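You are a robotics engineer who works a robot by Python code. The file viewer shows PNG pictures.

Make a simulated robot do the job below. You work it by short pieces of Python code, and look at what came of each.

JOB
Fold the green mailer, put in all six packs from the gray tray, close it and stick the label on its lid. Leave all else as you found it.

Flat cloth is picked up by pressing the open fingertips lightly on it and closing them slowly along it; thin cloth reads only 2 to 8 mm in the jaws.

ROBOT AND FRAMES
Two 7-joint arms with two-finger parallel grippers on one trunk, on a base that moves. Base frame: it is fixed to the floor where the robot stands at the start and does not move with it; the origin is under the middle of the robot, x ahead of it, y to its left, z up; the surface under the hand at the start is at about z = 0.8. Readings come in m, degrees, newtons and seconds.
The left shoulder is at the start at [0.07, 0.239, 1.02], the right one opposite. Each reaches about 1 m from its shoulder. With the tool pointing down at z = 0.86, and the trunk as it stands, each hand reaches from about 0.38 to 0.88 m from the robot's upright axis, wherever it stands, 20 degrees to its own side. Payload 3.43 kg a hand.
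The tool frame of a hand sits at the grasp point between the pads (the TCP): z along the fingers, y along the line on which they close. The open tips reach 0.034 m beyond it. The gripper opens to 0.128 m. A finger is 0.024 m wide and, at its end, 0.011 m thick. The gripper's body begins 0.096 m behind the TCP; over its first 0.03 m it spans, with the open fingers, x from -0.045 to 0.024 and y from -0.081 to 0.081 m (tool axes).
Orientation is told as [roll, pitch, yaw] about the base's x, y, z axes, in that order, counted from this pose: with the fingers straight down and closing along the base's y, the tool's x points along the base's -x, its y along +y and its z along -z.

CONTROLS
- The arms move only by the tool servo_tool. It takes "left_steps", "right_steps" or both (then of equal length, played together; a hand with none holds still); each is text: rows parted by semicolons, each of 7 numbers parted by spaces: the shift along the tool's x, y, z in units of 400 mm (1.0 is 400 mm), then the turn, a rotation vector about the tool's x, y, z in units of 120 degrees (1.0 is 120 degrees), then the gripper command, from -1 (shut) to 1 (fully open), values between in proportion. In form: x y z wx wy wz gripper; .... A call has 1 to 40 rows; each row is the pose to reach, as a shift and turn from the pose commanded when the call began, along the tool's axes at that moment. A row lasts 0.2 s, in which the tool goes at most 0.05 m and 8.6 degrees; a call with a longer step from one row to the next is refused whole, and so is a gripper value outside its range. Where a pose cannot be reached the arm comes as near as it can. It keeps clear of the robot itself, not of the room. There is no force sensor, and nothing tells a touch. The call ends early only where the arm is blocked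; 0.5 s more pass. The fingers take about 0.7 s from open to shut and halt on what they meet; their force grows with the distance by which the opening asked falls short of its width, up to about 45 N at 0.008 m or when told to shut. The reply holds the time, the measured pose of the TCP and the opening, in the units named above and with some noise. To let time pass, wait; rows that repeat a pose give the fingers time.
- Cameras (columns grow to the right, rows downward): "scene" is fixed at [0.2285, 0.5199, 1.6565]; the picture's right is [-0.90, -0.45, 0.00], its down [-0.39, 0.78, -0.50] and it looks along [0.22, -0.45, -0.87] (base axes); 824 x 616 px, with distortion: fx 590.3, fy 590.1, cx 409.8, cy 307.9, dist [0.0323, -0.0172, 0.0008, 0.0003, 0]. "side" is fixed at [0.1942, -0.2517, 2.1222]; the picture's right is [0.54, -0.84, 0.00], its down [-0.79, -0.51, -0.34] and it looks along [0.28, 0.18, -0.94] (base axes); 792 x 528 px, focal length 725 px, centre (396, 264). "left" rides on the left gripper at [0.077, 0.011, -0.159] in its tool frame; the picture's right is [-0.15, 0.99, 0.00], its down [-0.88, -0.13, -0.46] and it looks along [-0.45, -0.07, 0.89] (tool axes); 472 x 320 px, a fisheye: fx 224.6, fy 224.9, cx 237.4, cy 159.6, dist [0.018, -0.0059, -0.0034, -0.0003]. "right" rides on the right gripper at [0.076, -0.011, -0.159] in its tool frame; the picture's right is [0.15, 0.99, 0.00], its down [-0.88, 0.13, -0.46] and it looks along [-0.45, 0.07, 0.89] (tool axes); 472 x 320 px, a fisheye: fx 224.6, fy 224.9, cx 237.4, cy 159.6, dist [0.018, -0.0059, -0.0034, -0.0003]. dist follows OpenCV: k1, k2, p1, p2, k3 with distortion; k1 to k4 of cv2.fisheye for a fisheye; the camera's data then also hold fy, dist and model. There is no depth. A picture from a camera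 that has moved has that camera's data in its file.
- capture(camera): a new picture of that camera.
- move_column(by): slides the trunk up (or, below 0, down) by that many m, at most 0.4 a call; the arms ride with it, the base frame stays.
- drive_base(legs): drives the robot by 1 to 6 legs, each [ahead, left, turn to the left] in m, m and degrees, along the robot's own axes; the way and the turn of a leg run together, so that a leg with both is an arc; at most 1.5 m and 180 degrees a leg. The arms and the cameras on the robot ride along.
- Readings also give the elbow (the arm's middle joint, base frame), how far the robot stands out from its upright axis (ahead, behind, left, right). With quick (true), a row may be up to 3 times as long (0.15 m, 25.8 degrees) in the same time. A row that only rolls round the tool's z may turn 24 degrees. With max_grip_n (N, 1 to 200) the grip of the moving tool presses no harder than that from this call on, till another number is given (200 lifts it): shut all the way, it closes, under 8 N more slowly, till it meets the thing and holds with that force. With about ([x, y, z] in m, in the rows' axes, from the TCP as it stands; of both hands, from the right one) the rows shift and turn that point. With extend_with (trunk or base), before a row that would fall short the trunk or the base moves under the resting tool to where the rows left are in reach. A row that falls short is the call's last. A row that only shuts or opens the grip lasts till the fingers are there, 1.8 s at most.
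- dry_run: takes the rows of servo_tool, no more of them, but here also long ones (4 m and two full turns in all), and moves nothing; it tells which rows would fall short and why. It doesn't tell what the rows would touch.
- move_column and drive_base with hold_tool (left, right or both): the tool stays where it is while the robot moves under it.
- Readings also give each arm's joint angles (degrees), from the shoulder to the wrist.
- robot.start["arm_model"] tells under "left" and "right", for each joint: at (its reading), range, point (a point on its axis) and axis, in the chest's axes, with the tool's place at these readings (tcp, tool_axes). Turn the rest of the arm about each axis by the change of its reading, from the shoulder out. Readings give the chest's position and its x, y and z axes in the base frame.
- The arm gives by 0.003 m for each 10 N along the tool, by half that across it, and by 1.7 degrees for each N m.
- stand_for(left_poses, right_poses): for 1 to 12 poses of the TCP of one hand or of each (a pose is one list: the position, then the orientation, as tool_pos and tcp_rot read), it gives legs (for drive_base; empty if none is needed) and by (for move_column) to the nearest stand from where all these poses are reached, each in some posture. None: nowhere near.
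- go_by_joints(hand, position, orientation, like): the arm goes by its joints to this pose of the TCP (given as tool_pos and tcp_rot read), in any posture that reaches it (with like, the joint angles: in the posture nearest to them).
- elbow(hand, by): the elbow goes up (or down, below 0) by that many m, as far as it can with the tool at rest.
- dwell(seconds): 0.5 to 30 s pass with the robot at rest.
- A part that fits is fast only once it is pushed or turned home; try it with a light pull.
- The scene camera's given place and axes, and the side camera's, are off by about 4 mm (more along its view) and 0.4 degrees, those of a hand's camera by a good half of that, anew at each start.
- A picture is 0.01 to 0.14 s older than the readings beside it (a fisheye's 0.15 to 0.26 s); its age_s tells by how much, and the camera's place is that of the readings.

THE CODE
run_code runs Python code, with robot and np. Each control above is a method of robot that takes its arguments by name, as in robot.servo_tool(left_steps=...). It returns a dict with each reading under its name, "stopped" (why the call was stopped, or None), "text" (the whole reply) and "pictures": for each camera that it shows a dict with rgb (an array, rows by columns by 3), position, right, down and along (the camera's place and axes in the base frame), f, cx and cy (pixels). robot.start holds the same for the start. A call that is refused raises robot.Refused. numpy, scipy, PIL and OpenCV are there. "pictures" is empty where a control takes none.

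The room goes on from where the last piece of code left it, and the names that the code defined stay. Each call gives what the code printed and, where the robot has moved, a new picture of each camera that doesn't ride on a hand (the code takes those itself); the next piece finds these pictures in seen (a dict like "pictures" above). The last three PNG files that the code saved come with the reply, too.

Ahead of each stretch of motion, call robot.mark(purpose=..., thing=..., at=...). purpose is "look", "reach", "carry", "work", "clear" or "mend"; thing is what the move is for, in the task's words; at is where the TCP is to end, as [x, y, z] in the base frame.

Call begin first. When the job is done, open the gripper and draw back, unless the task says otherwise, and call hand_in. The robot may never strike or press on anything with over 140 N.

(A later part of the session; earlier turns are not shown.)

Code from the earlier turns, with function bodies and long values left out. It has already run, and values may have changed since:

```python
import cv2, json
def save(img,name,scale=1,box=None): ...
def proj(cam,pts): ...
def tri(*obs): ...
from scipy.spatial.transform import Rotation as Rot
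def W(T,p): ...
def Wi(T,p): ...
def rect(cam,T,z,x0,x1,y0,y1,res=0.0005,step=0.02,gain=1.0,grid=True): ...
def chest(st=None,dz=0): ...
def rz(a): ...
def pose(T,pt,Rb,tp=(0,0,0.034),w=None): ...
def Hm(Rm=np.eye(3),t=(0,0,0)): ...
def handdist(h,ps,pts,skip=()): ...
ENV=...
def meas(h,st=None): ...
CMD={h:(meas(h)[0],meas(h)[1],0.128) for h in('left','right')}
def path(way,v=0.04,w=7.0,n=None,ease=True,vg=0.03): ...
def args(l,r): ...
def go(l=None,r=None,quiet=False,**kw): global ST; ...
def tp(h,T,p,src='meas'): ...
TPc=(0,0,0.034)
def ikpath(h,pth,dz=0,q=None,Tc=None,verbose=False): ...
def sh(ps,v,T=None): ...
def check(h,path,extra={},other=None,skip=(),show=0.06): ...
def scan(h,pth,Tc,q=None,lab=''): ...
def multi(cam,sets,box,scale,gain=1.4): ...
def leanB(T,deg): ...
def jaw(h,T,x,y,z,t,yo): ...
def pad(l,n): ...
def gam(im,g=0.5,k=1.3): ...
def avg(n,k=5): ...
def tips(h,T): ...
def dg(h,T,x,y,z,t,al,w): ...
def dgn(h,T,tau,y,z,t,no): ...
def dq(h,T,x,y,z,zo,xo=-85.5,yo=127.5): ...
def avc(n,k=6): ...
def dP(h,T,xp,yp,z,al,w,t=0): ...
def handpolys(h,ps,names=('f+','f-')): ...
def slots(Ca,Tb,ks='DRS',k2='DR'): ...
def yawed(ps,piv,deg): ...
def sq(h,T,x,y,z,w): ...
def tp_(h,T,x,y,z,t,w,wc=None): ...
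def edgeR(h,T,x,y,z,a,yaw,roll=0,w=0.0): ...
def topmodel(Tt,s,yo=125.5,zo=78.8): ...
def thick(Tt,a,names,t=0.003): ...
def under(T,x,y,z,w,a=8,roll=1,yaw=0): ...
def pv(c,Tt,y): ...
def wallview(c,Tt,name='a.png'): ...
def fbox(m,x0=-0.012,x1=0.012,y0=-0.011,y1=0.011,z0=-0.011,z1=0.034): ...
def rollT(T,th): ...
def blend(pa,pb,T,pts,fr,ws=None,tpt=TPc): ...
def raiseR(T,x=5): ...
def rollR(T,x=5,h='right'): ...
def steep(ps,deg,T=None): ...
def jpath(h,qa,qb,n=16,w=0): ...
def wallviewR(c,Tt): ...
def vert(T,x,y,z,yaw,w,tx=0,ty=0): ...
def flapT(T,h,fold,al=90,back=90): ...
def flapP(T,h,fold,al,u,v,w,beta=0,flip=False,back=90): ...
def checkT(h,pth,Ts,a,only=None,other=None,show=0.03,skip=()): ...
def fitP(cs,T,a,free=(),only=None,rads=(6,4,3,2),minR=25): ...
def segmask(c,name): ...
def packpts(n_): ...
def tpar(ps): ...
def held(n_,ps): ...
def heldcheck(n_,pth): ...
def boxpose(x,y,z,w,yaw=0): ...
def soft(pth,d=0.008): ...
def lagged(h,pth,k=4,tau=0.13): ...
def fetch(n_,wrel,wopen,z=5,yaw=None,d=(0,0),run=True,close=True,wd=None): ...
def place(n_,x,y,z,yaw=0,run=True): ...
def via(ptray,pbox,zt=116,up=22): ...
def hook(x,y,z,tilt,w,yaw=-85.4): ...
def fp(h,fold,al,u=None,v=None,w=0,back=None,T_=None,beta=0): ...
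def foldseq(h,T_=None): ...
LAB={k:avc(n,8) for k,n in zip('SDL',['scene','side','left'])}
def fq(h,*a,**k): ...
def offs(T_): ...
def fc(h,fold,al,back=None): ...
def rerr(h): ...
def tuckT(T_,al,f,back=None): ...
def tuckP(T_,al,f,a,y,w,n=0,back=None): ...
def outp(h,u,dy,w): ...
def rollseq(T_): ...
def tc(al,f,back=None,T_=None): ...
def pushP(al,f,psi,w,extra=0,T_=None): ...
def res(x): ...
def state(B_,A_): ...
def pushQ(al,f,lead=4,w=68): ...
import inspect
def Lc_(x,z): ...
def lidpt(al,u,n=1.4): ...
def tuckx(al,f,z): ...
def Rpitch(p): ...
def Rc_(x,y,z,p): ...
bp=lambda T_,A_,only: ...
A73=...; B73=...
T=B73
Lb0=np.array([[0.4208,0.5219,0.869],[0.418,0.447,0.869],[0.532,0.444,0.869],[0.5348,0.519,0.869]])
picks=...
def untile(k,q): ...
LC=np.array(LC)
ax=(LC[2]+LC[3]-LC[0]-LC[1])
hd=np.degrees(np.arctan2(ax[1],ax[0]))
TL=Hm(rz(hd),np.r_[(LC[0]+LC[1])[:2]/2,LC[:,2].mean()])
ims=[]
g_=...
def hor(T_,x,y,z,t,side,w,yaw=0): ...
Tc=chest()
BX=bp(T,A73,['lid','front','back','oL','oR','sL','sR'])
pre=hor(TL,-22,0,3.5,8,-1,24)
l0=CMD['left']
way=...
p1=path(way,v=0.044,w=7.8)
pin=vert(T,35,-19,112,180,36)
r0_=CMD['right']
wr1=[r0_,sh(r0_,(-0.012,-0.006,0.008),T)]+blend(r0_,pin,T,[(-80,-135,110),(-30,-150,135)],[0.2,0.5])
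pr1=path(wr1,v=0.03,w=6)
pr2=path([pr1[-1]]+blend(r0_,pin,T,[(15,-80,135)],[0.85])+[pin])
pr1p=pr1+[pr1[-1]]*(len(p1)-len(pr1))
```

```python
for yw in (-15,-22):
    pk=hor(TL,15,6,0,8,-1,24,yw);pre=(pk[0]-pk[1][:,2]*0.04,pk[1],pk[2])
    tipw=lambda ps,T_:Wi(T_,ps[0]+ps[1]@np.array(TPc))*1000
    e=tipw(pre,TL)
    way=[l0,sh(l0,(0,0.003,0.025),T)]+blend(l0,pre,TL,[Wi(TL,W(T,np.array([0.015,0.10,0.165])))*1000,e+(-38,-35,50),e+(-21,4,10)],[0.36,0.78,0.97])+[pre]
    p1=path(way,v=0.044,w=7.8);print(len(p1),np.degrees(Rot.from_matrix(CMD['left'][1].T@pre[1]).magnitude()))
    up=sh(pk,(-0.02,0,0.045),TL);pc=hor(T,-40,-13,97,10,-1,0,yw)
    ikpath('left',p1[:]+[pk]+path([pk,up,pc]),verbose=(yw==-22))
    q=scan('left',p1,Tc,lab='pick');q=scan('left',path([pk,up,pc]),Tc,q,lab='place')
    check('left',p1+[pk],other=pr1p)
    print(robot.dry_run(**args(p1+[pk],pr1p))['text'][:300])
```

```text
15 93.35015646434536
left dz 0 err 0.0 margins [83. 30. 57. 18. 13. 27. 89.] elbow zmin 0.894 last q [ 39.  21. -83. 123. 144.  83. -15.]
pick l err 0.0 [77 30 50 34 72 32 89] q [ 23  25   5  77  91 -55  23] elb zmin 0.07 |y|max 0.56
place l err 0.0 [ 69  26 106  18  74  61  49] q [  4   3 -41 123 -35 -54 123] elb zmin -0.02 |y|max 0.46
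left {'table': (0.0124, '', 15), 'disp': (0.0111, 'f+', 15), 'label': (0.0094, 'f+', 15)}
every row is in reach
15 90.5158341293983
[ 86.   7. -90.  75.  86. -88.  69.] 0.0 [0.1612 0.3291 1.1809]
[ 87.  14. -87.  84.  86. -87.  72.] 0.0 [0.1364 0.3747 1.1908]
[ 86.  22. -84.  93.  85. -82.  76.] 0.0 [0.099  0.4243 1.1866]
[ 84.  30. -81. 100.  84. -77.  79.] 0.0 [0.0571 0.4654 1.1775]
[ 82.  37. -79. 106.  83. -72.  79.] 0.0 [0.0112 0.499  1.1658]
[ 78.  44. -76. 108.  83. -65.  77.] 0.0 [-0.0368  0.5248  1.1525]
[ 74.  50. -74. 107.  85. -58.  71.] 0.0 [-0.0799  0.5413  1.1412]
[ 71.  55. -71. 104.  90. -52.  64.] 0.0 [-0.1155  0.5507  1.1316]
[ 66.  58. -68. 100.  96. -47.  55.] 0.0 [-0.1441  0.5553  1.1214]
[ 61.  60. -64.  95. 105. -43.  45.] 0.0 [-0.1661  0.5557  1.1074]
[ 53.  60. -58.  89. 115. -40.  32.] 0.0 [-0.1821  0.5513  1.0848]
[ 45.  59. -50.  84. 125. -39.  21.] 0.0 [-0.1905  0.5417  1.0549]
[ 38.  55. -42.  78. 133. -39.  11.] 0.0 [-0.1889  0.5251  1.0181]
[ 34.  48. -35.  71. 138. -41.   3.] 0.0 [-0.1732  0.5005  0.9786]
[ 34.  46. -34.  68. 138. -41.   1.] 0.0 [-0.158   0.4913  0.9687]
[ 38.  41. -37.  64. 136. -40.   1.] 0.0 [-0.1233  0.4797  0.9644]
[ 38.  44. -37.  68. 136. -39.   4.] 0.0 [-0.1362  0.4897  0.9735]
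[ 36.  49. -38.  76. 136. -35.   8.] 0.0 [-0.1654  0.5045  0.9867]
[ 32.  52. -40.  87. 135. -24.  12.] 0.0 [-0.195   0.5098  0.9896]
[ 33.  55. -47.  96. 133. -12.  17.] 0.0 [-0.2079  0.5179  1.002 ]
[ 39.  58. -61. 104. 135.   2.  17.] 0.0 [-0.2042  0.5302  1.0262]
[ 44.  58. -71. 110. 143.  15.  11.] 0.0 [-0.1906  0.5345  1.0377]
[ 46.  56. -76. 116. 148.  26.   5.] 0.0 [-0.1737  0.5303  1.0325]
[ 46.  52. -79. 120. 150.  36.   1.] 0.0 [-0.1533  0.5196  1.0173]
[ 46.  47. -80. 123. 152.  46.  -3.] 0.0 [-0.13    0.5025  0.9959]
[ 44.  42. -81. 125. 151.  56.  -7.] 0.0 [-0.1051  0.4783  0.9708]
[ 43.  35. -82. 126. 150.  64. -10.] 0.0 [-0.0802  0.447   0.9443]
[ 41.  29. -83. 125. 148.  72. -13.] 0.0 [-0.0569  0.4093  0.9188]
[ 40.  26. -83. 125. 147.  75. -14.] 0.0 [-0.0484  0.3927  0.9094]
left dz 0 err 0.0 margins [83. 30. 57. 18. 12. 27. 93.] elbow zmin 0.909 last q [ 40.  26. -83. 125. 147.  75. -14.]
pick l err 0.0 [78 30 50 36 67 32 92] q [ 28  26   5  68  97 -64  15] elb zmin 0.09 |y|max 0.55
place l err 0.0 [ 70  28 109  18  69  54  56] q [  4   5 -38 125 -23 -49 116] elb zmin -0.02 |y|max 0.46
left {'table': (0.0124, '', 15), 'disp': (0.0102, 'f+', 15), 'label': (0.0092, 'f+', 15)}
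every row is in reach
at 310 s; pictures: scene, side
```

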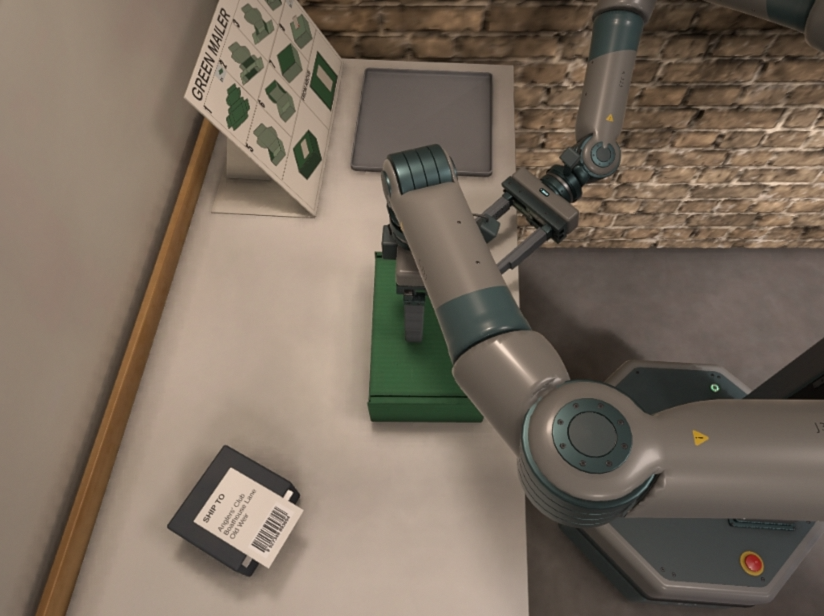

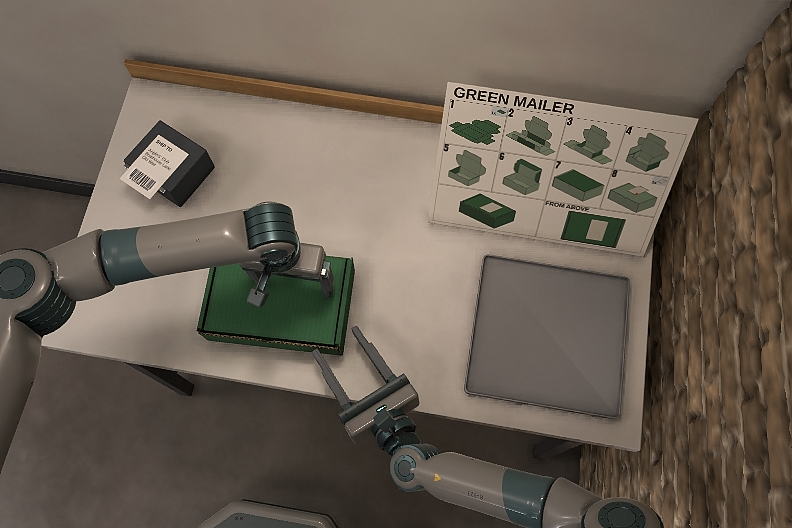

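```python
YW=-14
pk=hor(TL,16,3,0,8,-1,22,YW);pre=(pk[0]-pk[1][:,2]*0.036,pk[1],pk[2])
e=tipw(pre,TL)
way=[l0,sh(l0,(0,0.003,0.025),T)]+blend(l0,pre,TL,[Wi(TL,W(T,np.array([0.015,0.10,0.165])))*1000,e+(-38,-35,52),e+(-21,2,13)],[0.36,0.78,0.97])+[pre]
p1=path(way,v=0.044,w=7.8);pr1p=pad(pr1,len(p1))
r=check('left',p1,other=pr1p);print([round(handdist('left',p,BX)[0]*1000) for p in p1])
d=robot.dry_run(**args(p1,pr1p))['text'][:300];print(d)
if 'every row' in d:
    robot.mark(purpose='reach',thing='label',at=[float(v) for v in pk[0]])
    go(p1,pr1p)
    Ca={k:avc(n,4) for k,n in zip('SDLR',['scene','side','left','right'])}
    B74,A74=fitP([Ca[k] for k in 'SDR'],B73,A73,free=('front','lid'),rads=(4,3,2,2))
    print(tp('left',TL,TPc))
    lab=lambda T_:[W(T_,np.array([[x,y,0] for x,y in [(0,0.038),(0,0),(0,-0.038),(0.04,-0.038),(0.08,-0.038),(0.115,-0.038),(0.115,0),(0.115,0.038),(0.08,0.038),(0.04,0.038)]]))]
    save(multi(Ca['L'],[lab(TL)],(100,0,380,240),5),'a.png')
    save(gam(Ca['R']['rgb']),'b.png',3)
    save(gam(Ca['S']['rgb']),'s.png',4,(150,220,560,610))
```

```text
left {'table': (0.0174, '', 14), 'disp': (0.0412, 'f+', 14), 'label': (0.0182, 'f+', 14)}
[18, 43, 52, 57, 59, 63, 77, 98, 120, 144, 171, 189, 201, 204, 199]
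every row is in reach
left pos [0.3694 0.5064 0.886 ] err mm(box) [ 1.9 -1.5  1.5] rot err [-0.02  0.14 -0.28] w 0.0217 q [ 30.  48. -36.  80. 134. -24.   8.] elb [-0.1865, 0.4995, 0.9601]
right pos [ 0.4211 -0.0246  0.966 ] err mm(box) [2.5 2.  1.9] rot err [-0.09 -0.29 -0.38] w 0.0522 q [ 110.   48. -127.  128.   46.  -43.  -97.] elb [0.3535, -0.4532, 1.2986]
t 314.5 chest [-0.1916, -0.1, 1.2071]
fitP [ 0.  -2.5  0.2] {'front': 88.0, 'lid': 82.0} [208, 232, 188] 0.51 (array([151.8, -26.6,   2.2]), 3.4)
[-16.3  10.8   6.4]
at 314 s; pictures: scene, side, a.png, b.png, s.png
```

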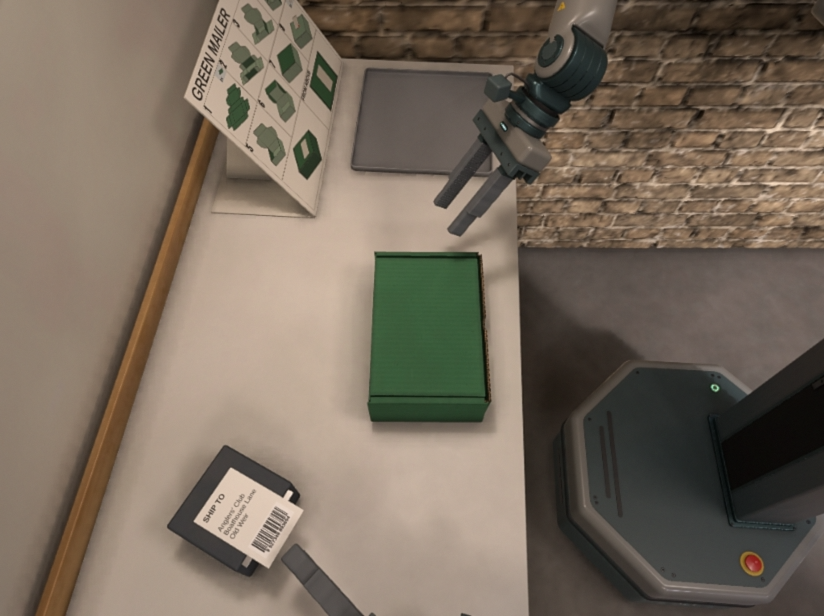

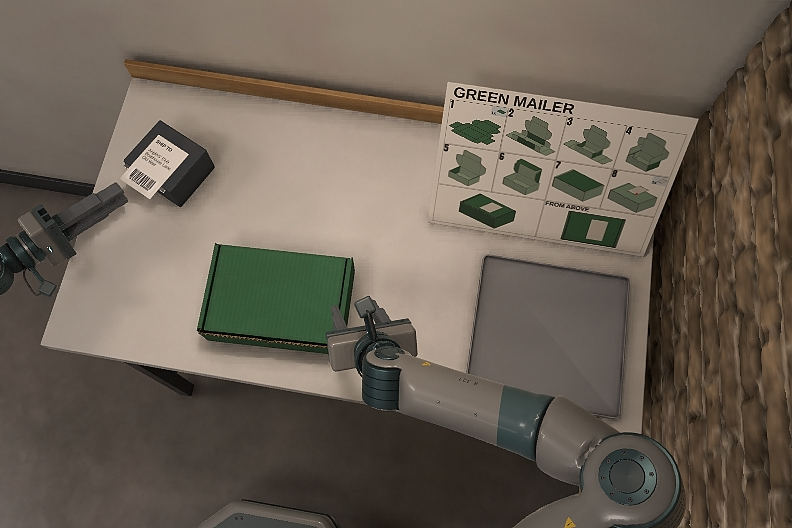

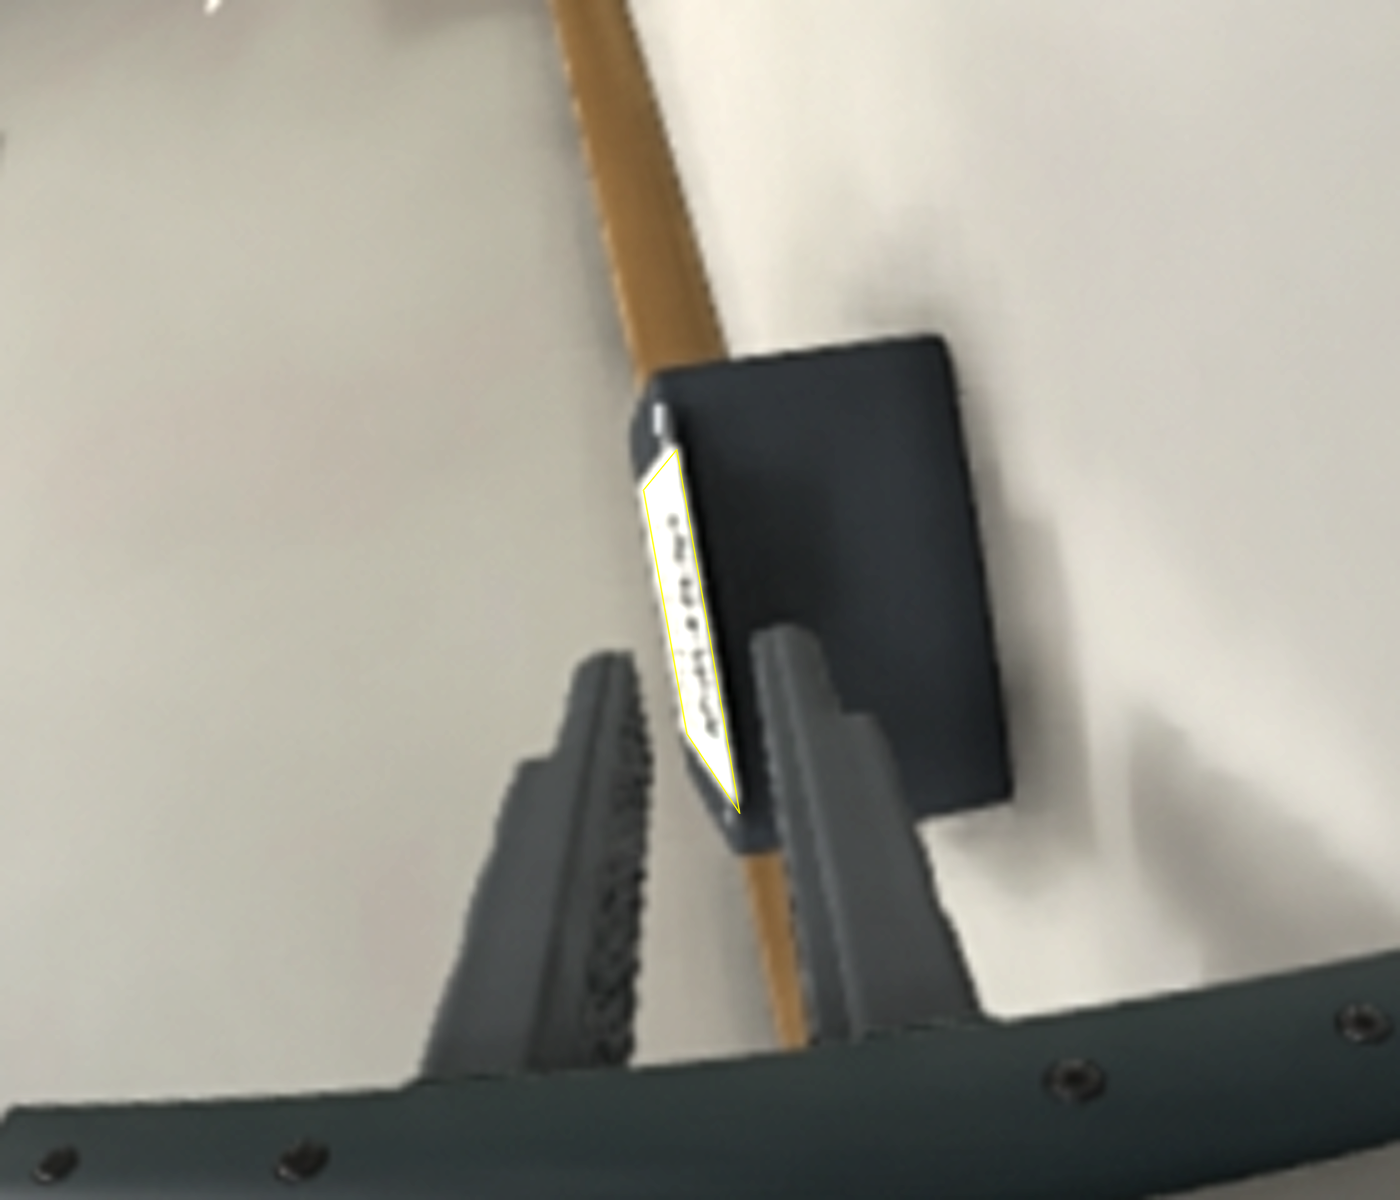

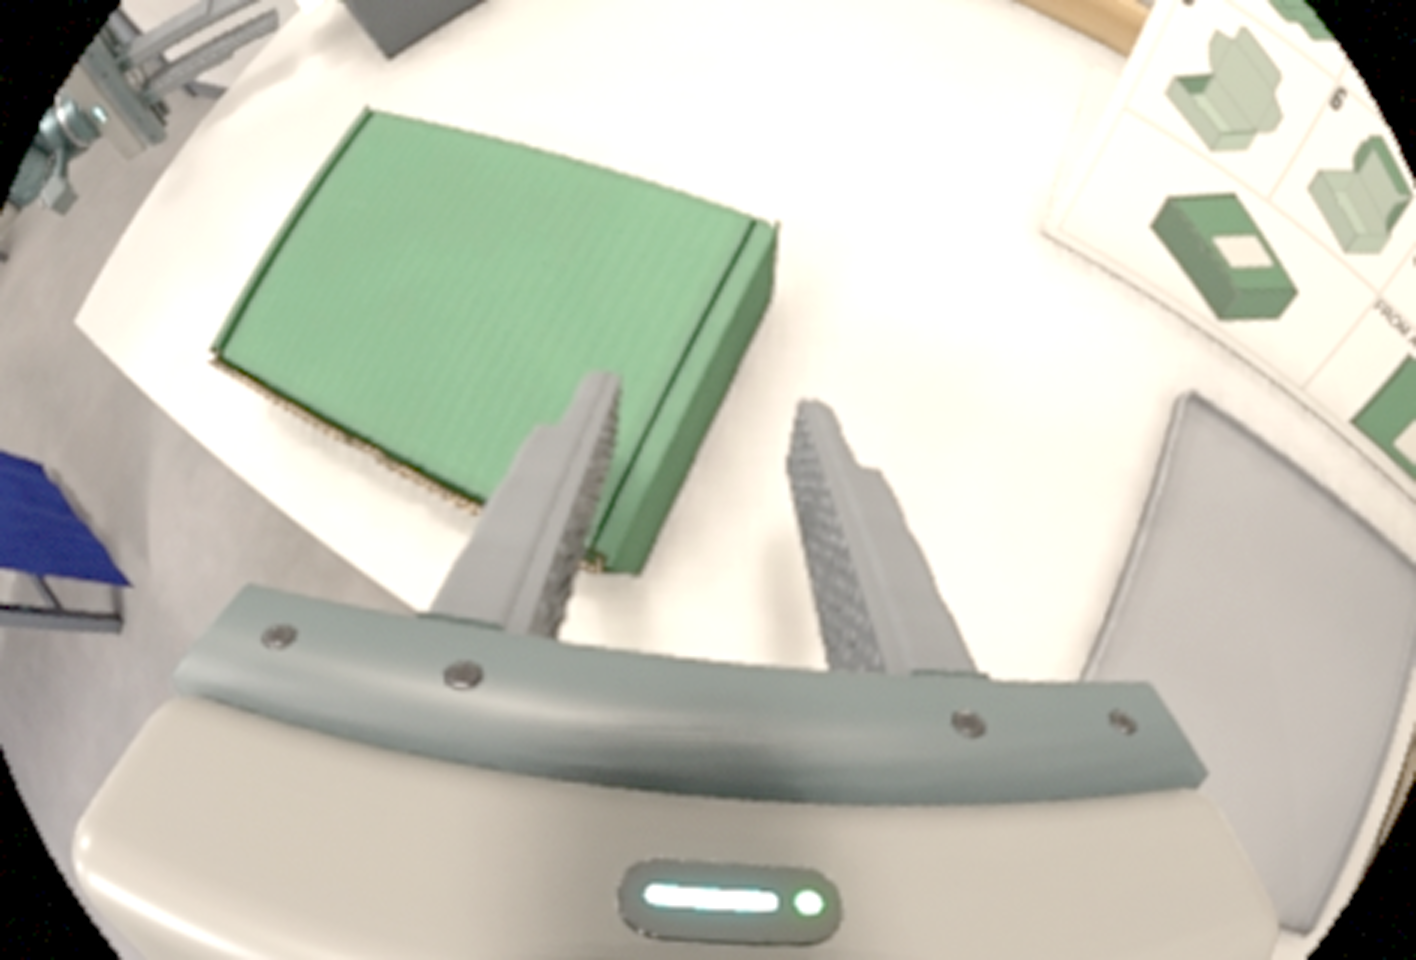

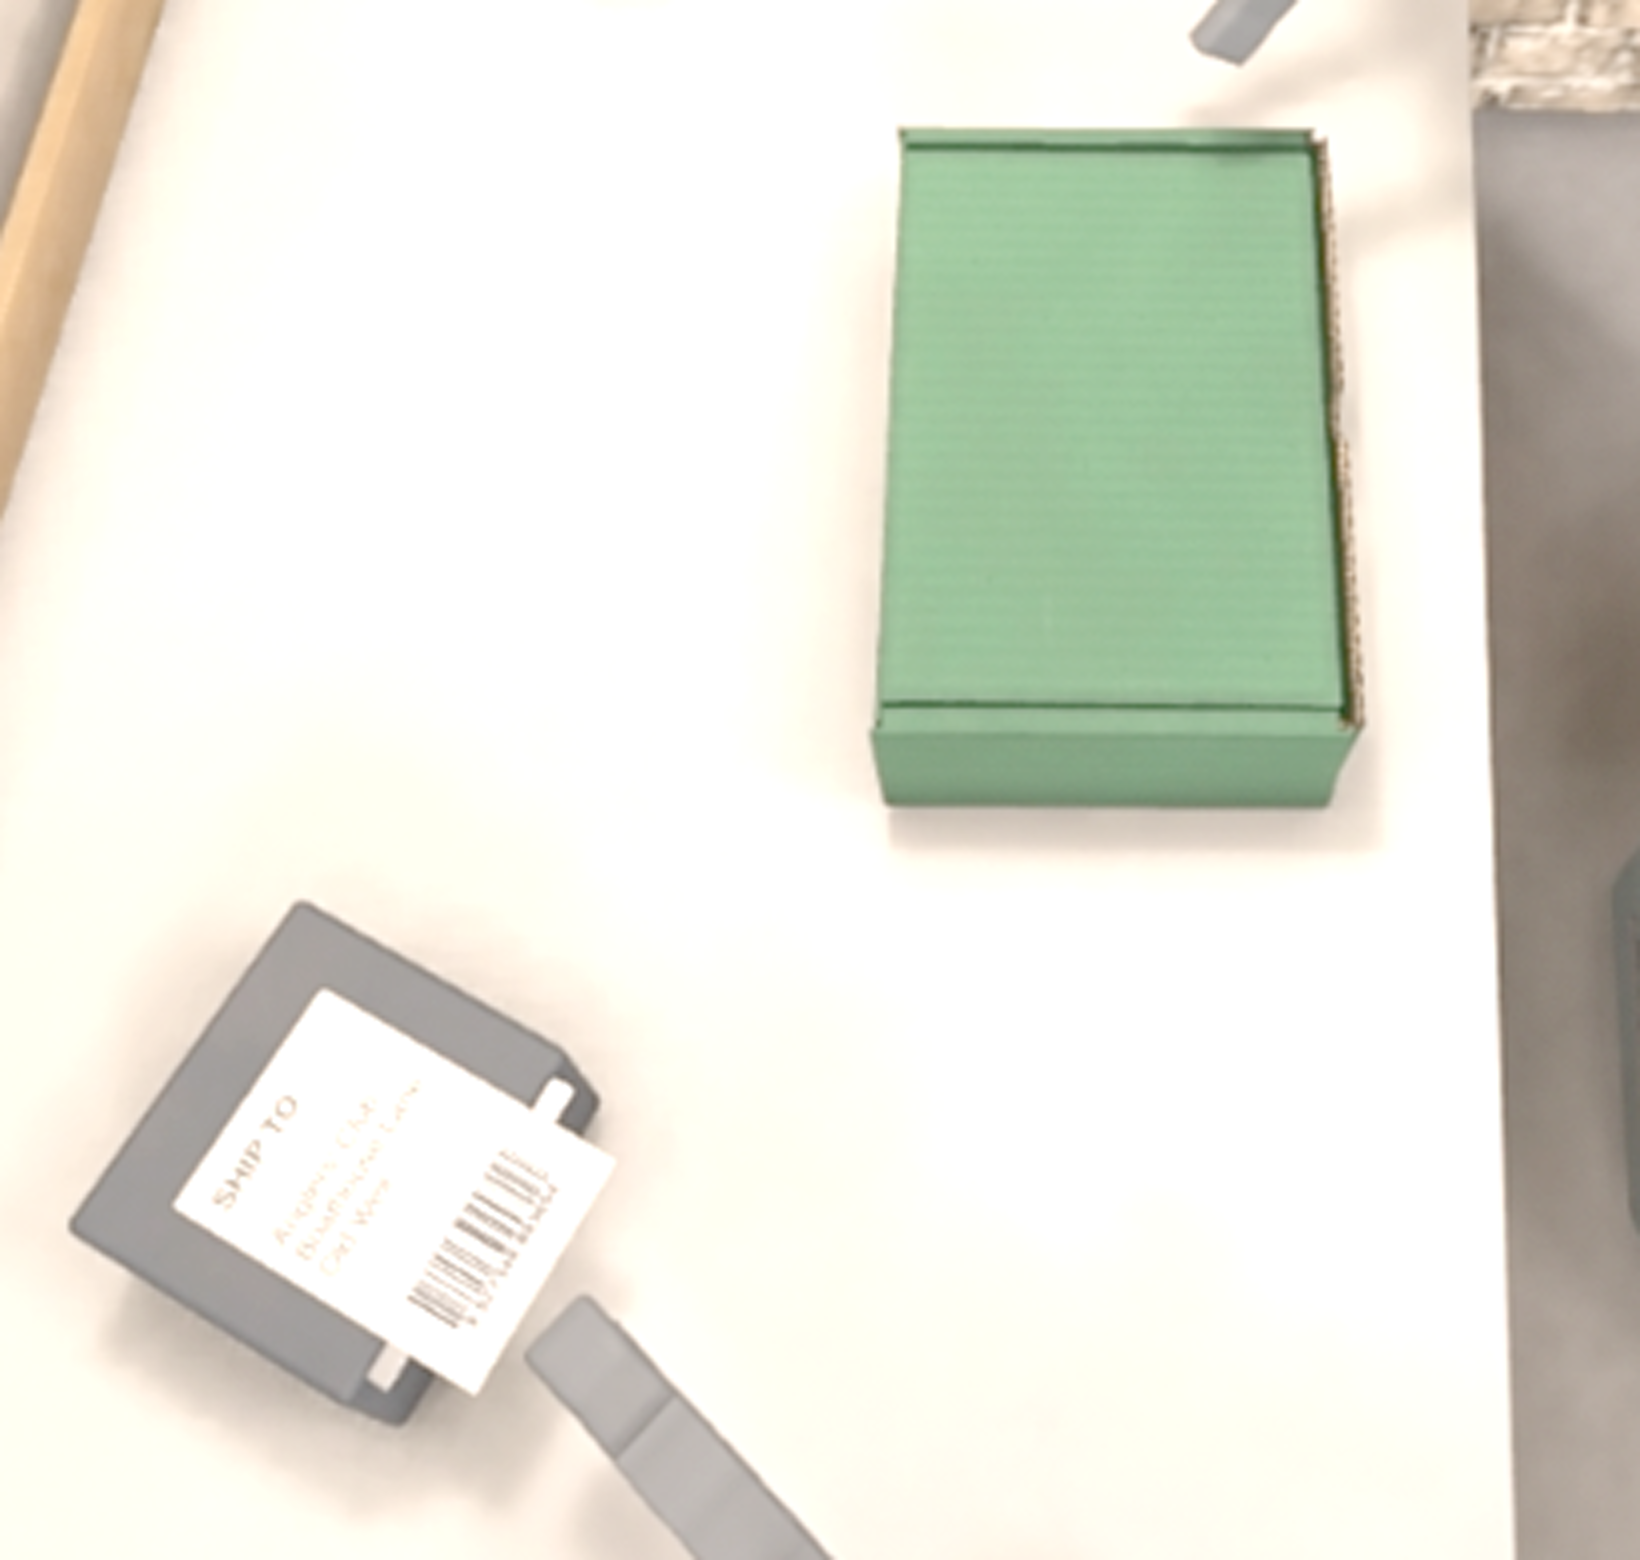

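```python
EL=(CMD['left'][0]-meas('left')[0])*0.7
pk_=(pk[0]+EL,pk[1],0.022)
p2=[(pk_[0]-pk[1][:,2]*d_/1000,pk[1],0.022) for d_ in (22,8,0)]+[(pk_[0],pk[1],0.0)]
robot.mark(purpose='reach',thing='label',at=[float(v) for v in pk_[0]])
go(p2,None)
print(tp('left',TL,TPc))
Cg={k:avc(n,4) for k,n in zip('SDL',['scene','side','left'])}
save(multi(Cg['L'],[lab(TL)],(100,0,380,240),5),'a.png')
save(multi(Cg['S'],[lab(TL)],(150,430,350,610),6,1.0),'s.png')
```

```text
left pos [0.4001 0.4961 0.8828] err mm(box) [-0.3 -1.8  4.3] rot err [-0.84 -0.15  0.23] w 0.0001 q [ 33.  44. -37.  76. 133. -24.   8.] elb [-0.1554, 0.4855, 0.9562]
right pos [ 0.4211 -0.0249  0.9662] err mm(box) [2.4 1.7 2.1] rot err [-0.06 -0.39 -0.18] w 0.0522 q [ 110.   48. -127.  128.   46.  -43.  -97.] elb [0.3535, -0.4532, 1.2986]
t 316.0 chest [-0.1919, -0.1002, 1.2072]
[14.8  1.7  3.6]
at 316 s; pictures: scene, side, a.png, s.png
```

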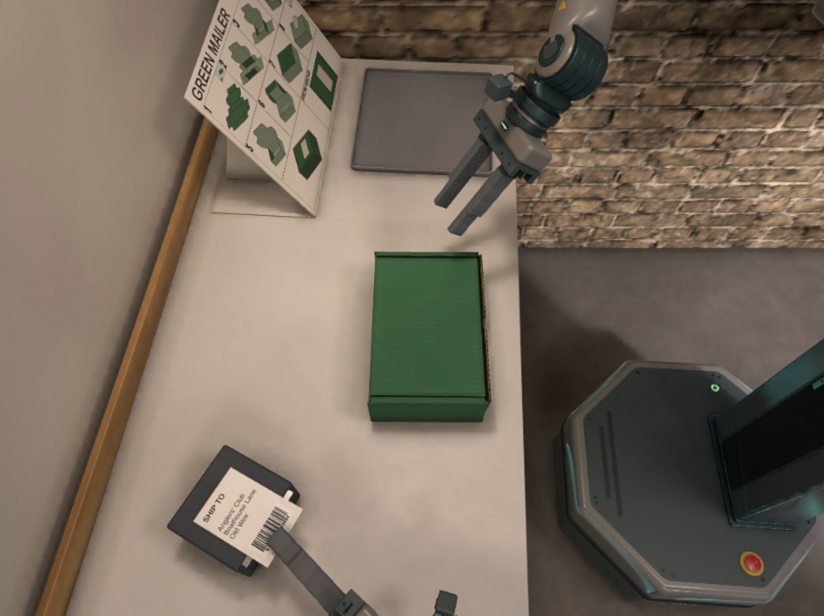

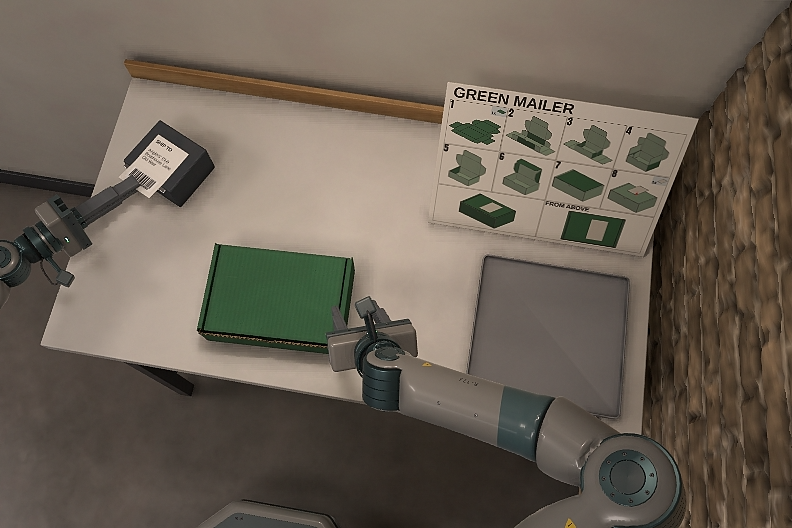

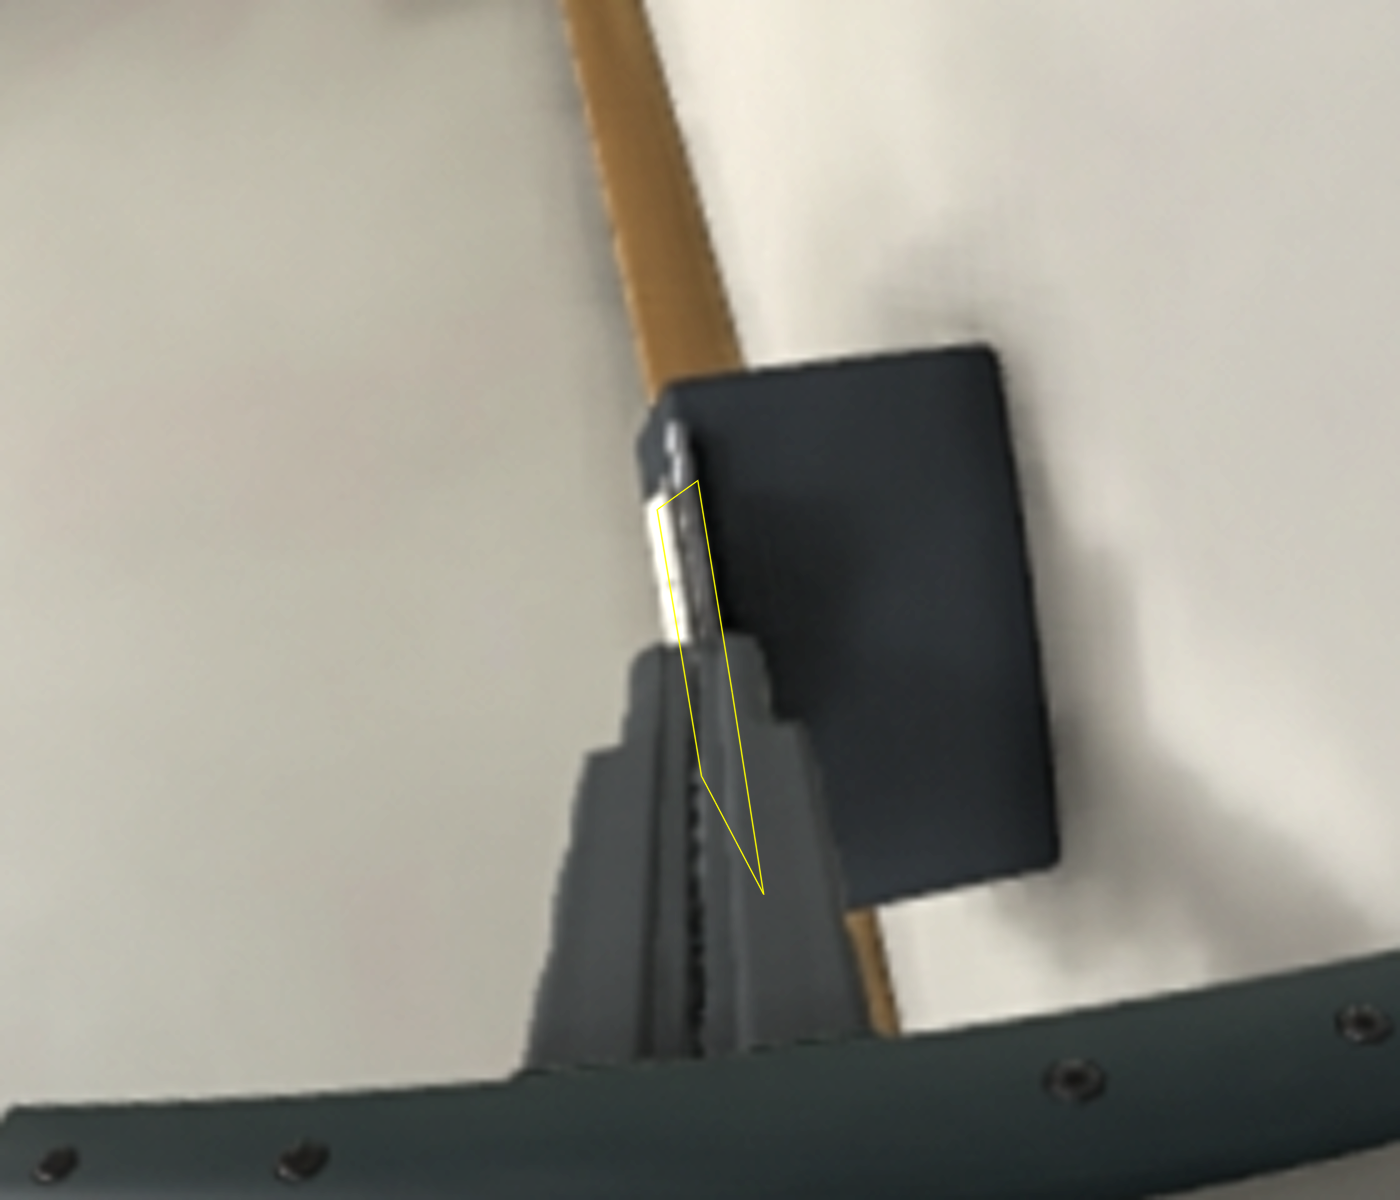

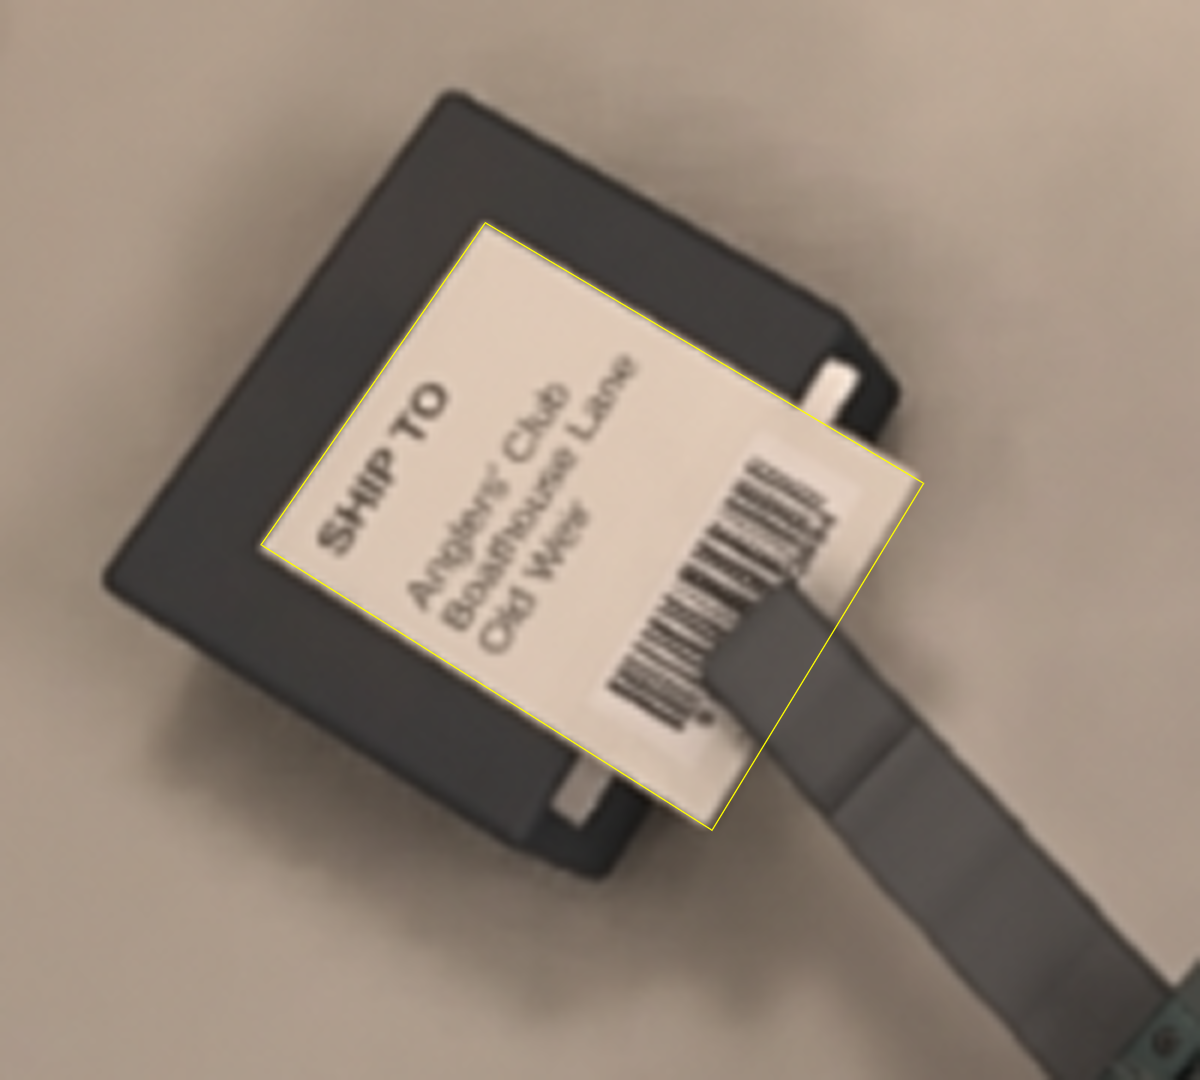

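```python
c_=CMD['left']
p3=[sh(c_,(-0.001,0,0.008),TL),sh(c_,(-0.004,0,0.02),TL),sh(c_,(-0.012,-0.003,0.036),TL),sh(c_,(-0.022,-0.010,0.047),TL)]
robot.mark(purpose='carry',thing='label',at=[float(v) for v in p3[-1][0]])
go(p3,None)
Cg={k:avc(n,4) for k,n in zip('SDLR',['scene','side','left','right'])}
save(gam(Cg['L']['rgb']),'a.png',5,(100,0,380,240))
save(multi(Cg['S'],[lab(TL)],(150,430,380,616),6,1.0),'s.png')
save(multi(Cg['D'],[lab(TL)],(70,100,230,240),7,1.0),'d.png')
```

```text
left pos [0.3775 0.4889 0.9264] err mm(box) [0.1 0.2 0.9] rot err [-0.07  0.42 -0.08] w 0.0 q [ 35.  52. -43.  86. 132. -18.  17.] elb [-0.185, 0.5146, 0.9942]
right pos [ 0.4213 -0.0247  0.966 ] err mm(box) [2.6 1.8 1.9] rot err [-0.12 -0.2  -0.28] w 0.0522 q [ 110.   48. -127.  128.   46.  -43.  -97.] elb [0.3562, -0.4526, 1.2955]
t 317.3 chest [-0.1919, -0.0997, 1.2087]
at 317 s; pictures: scene, side, a.png, s.png, d.png
```

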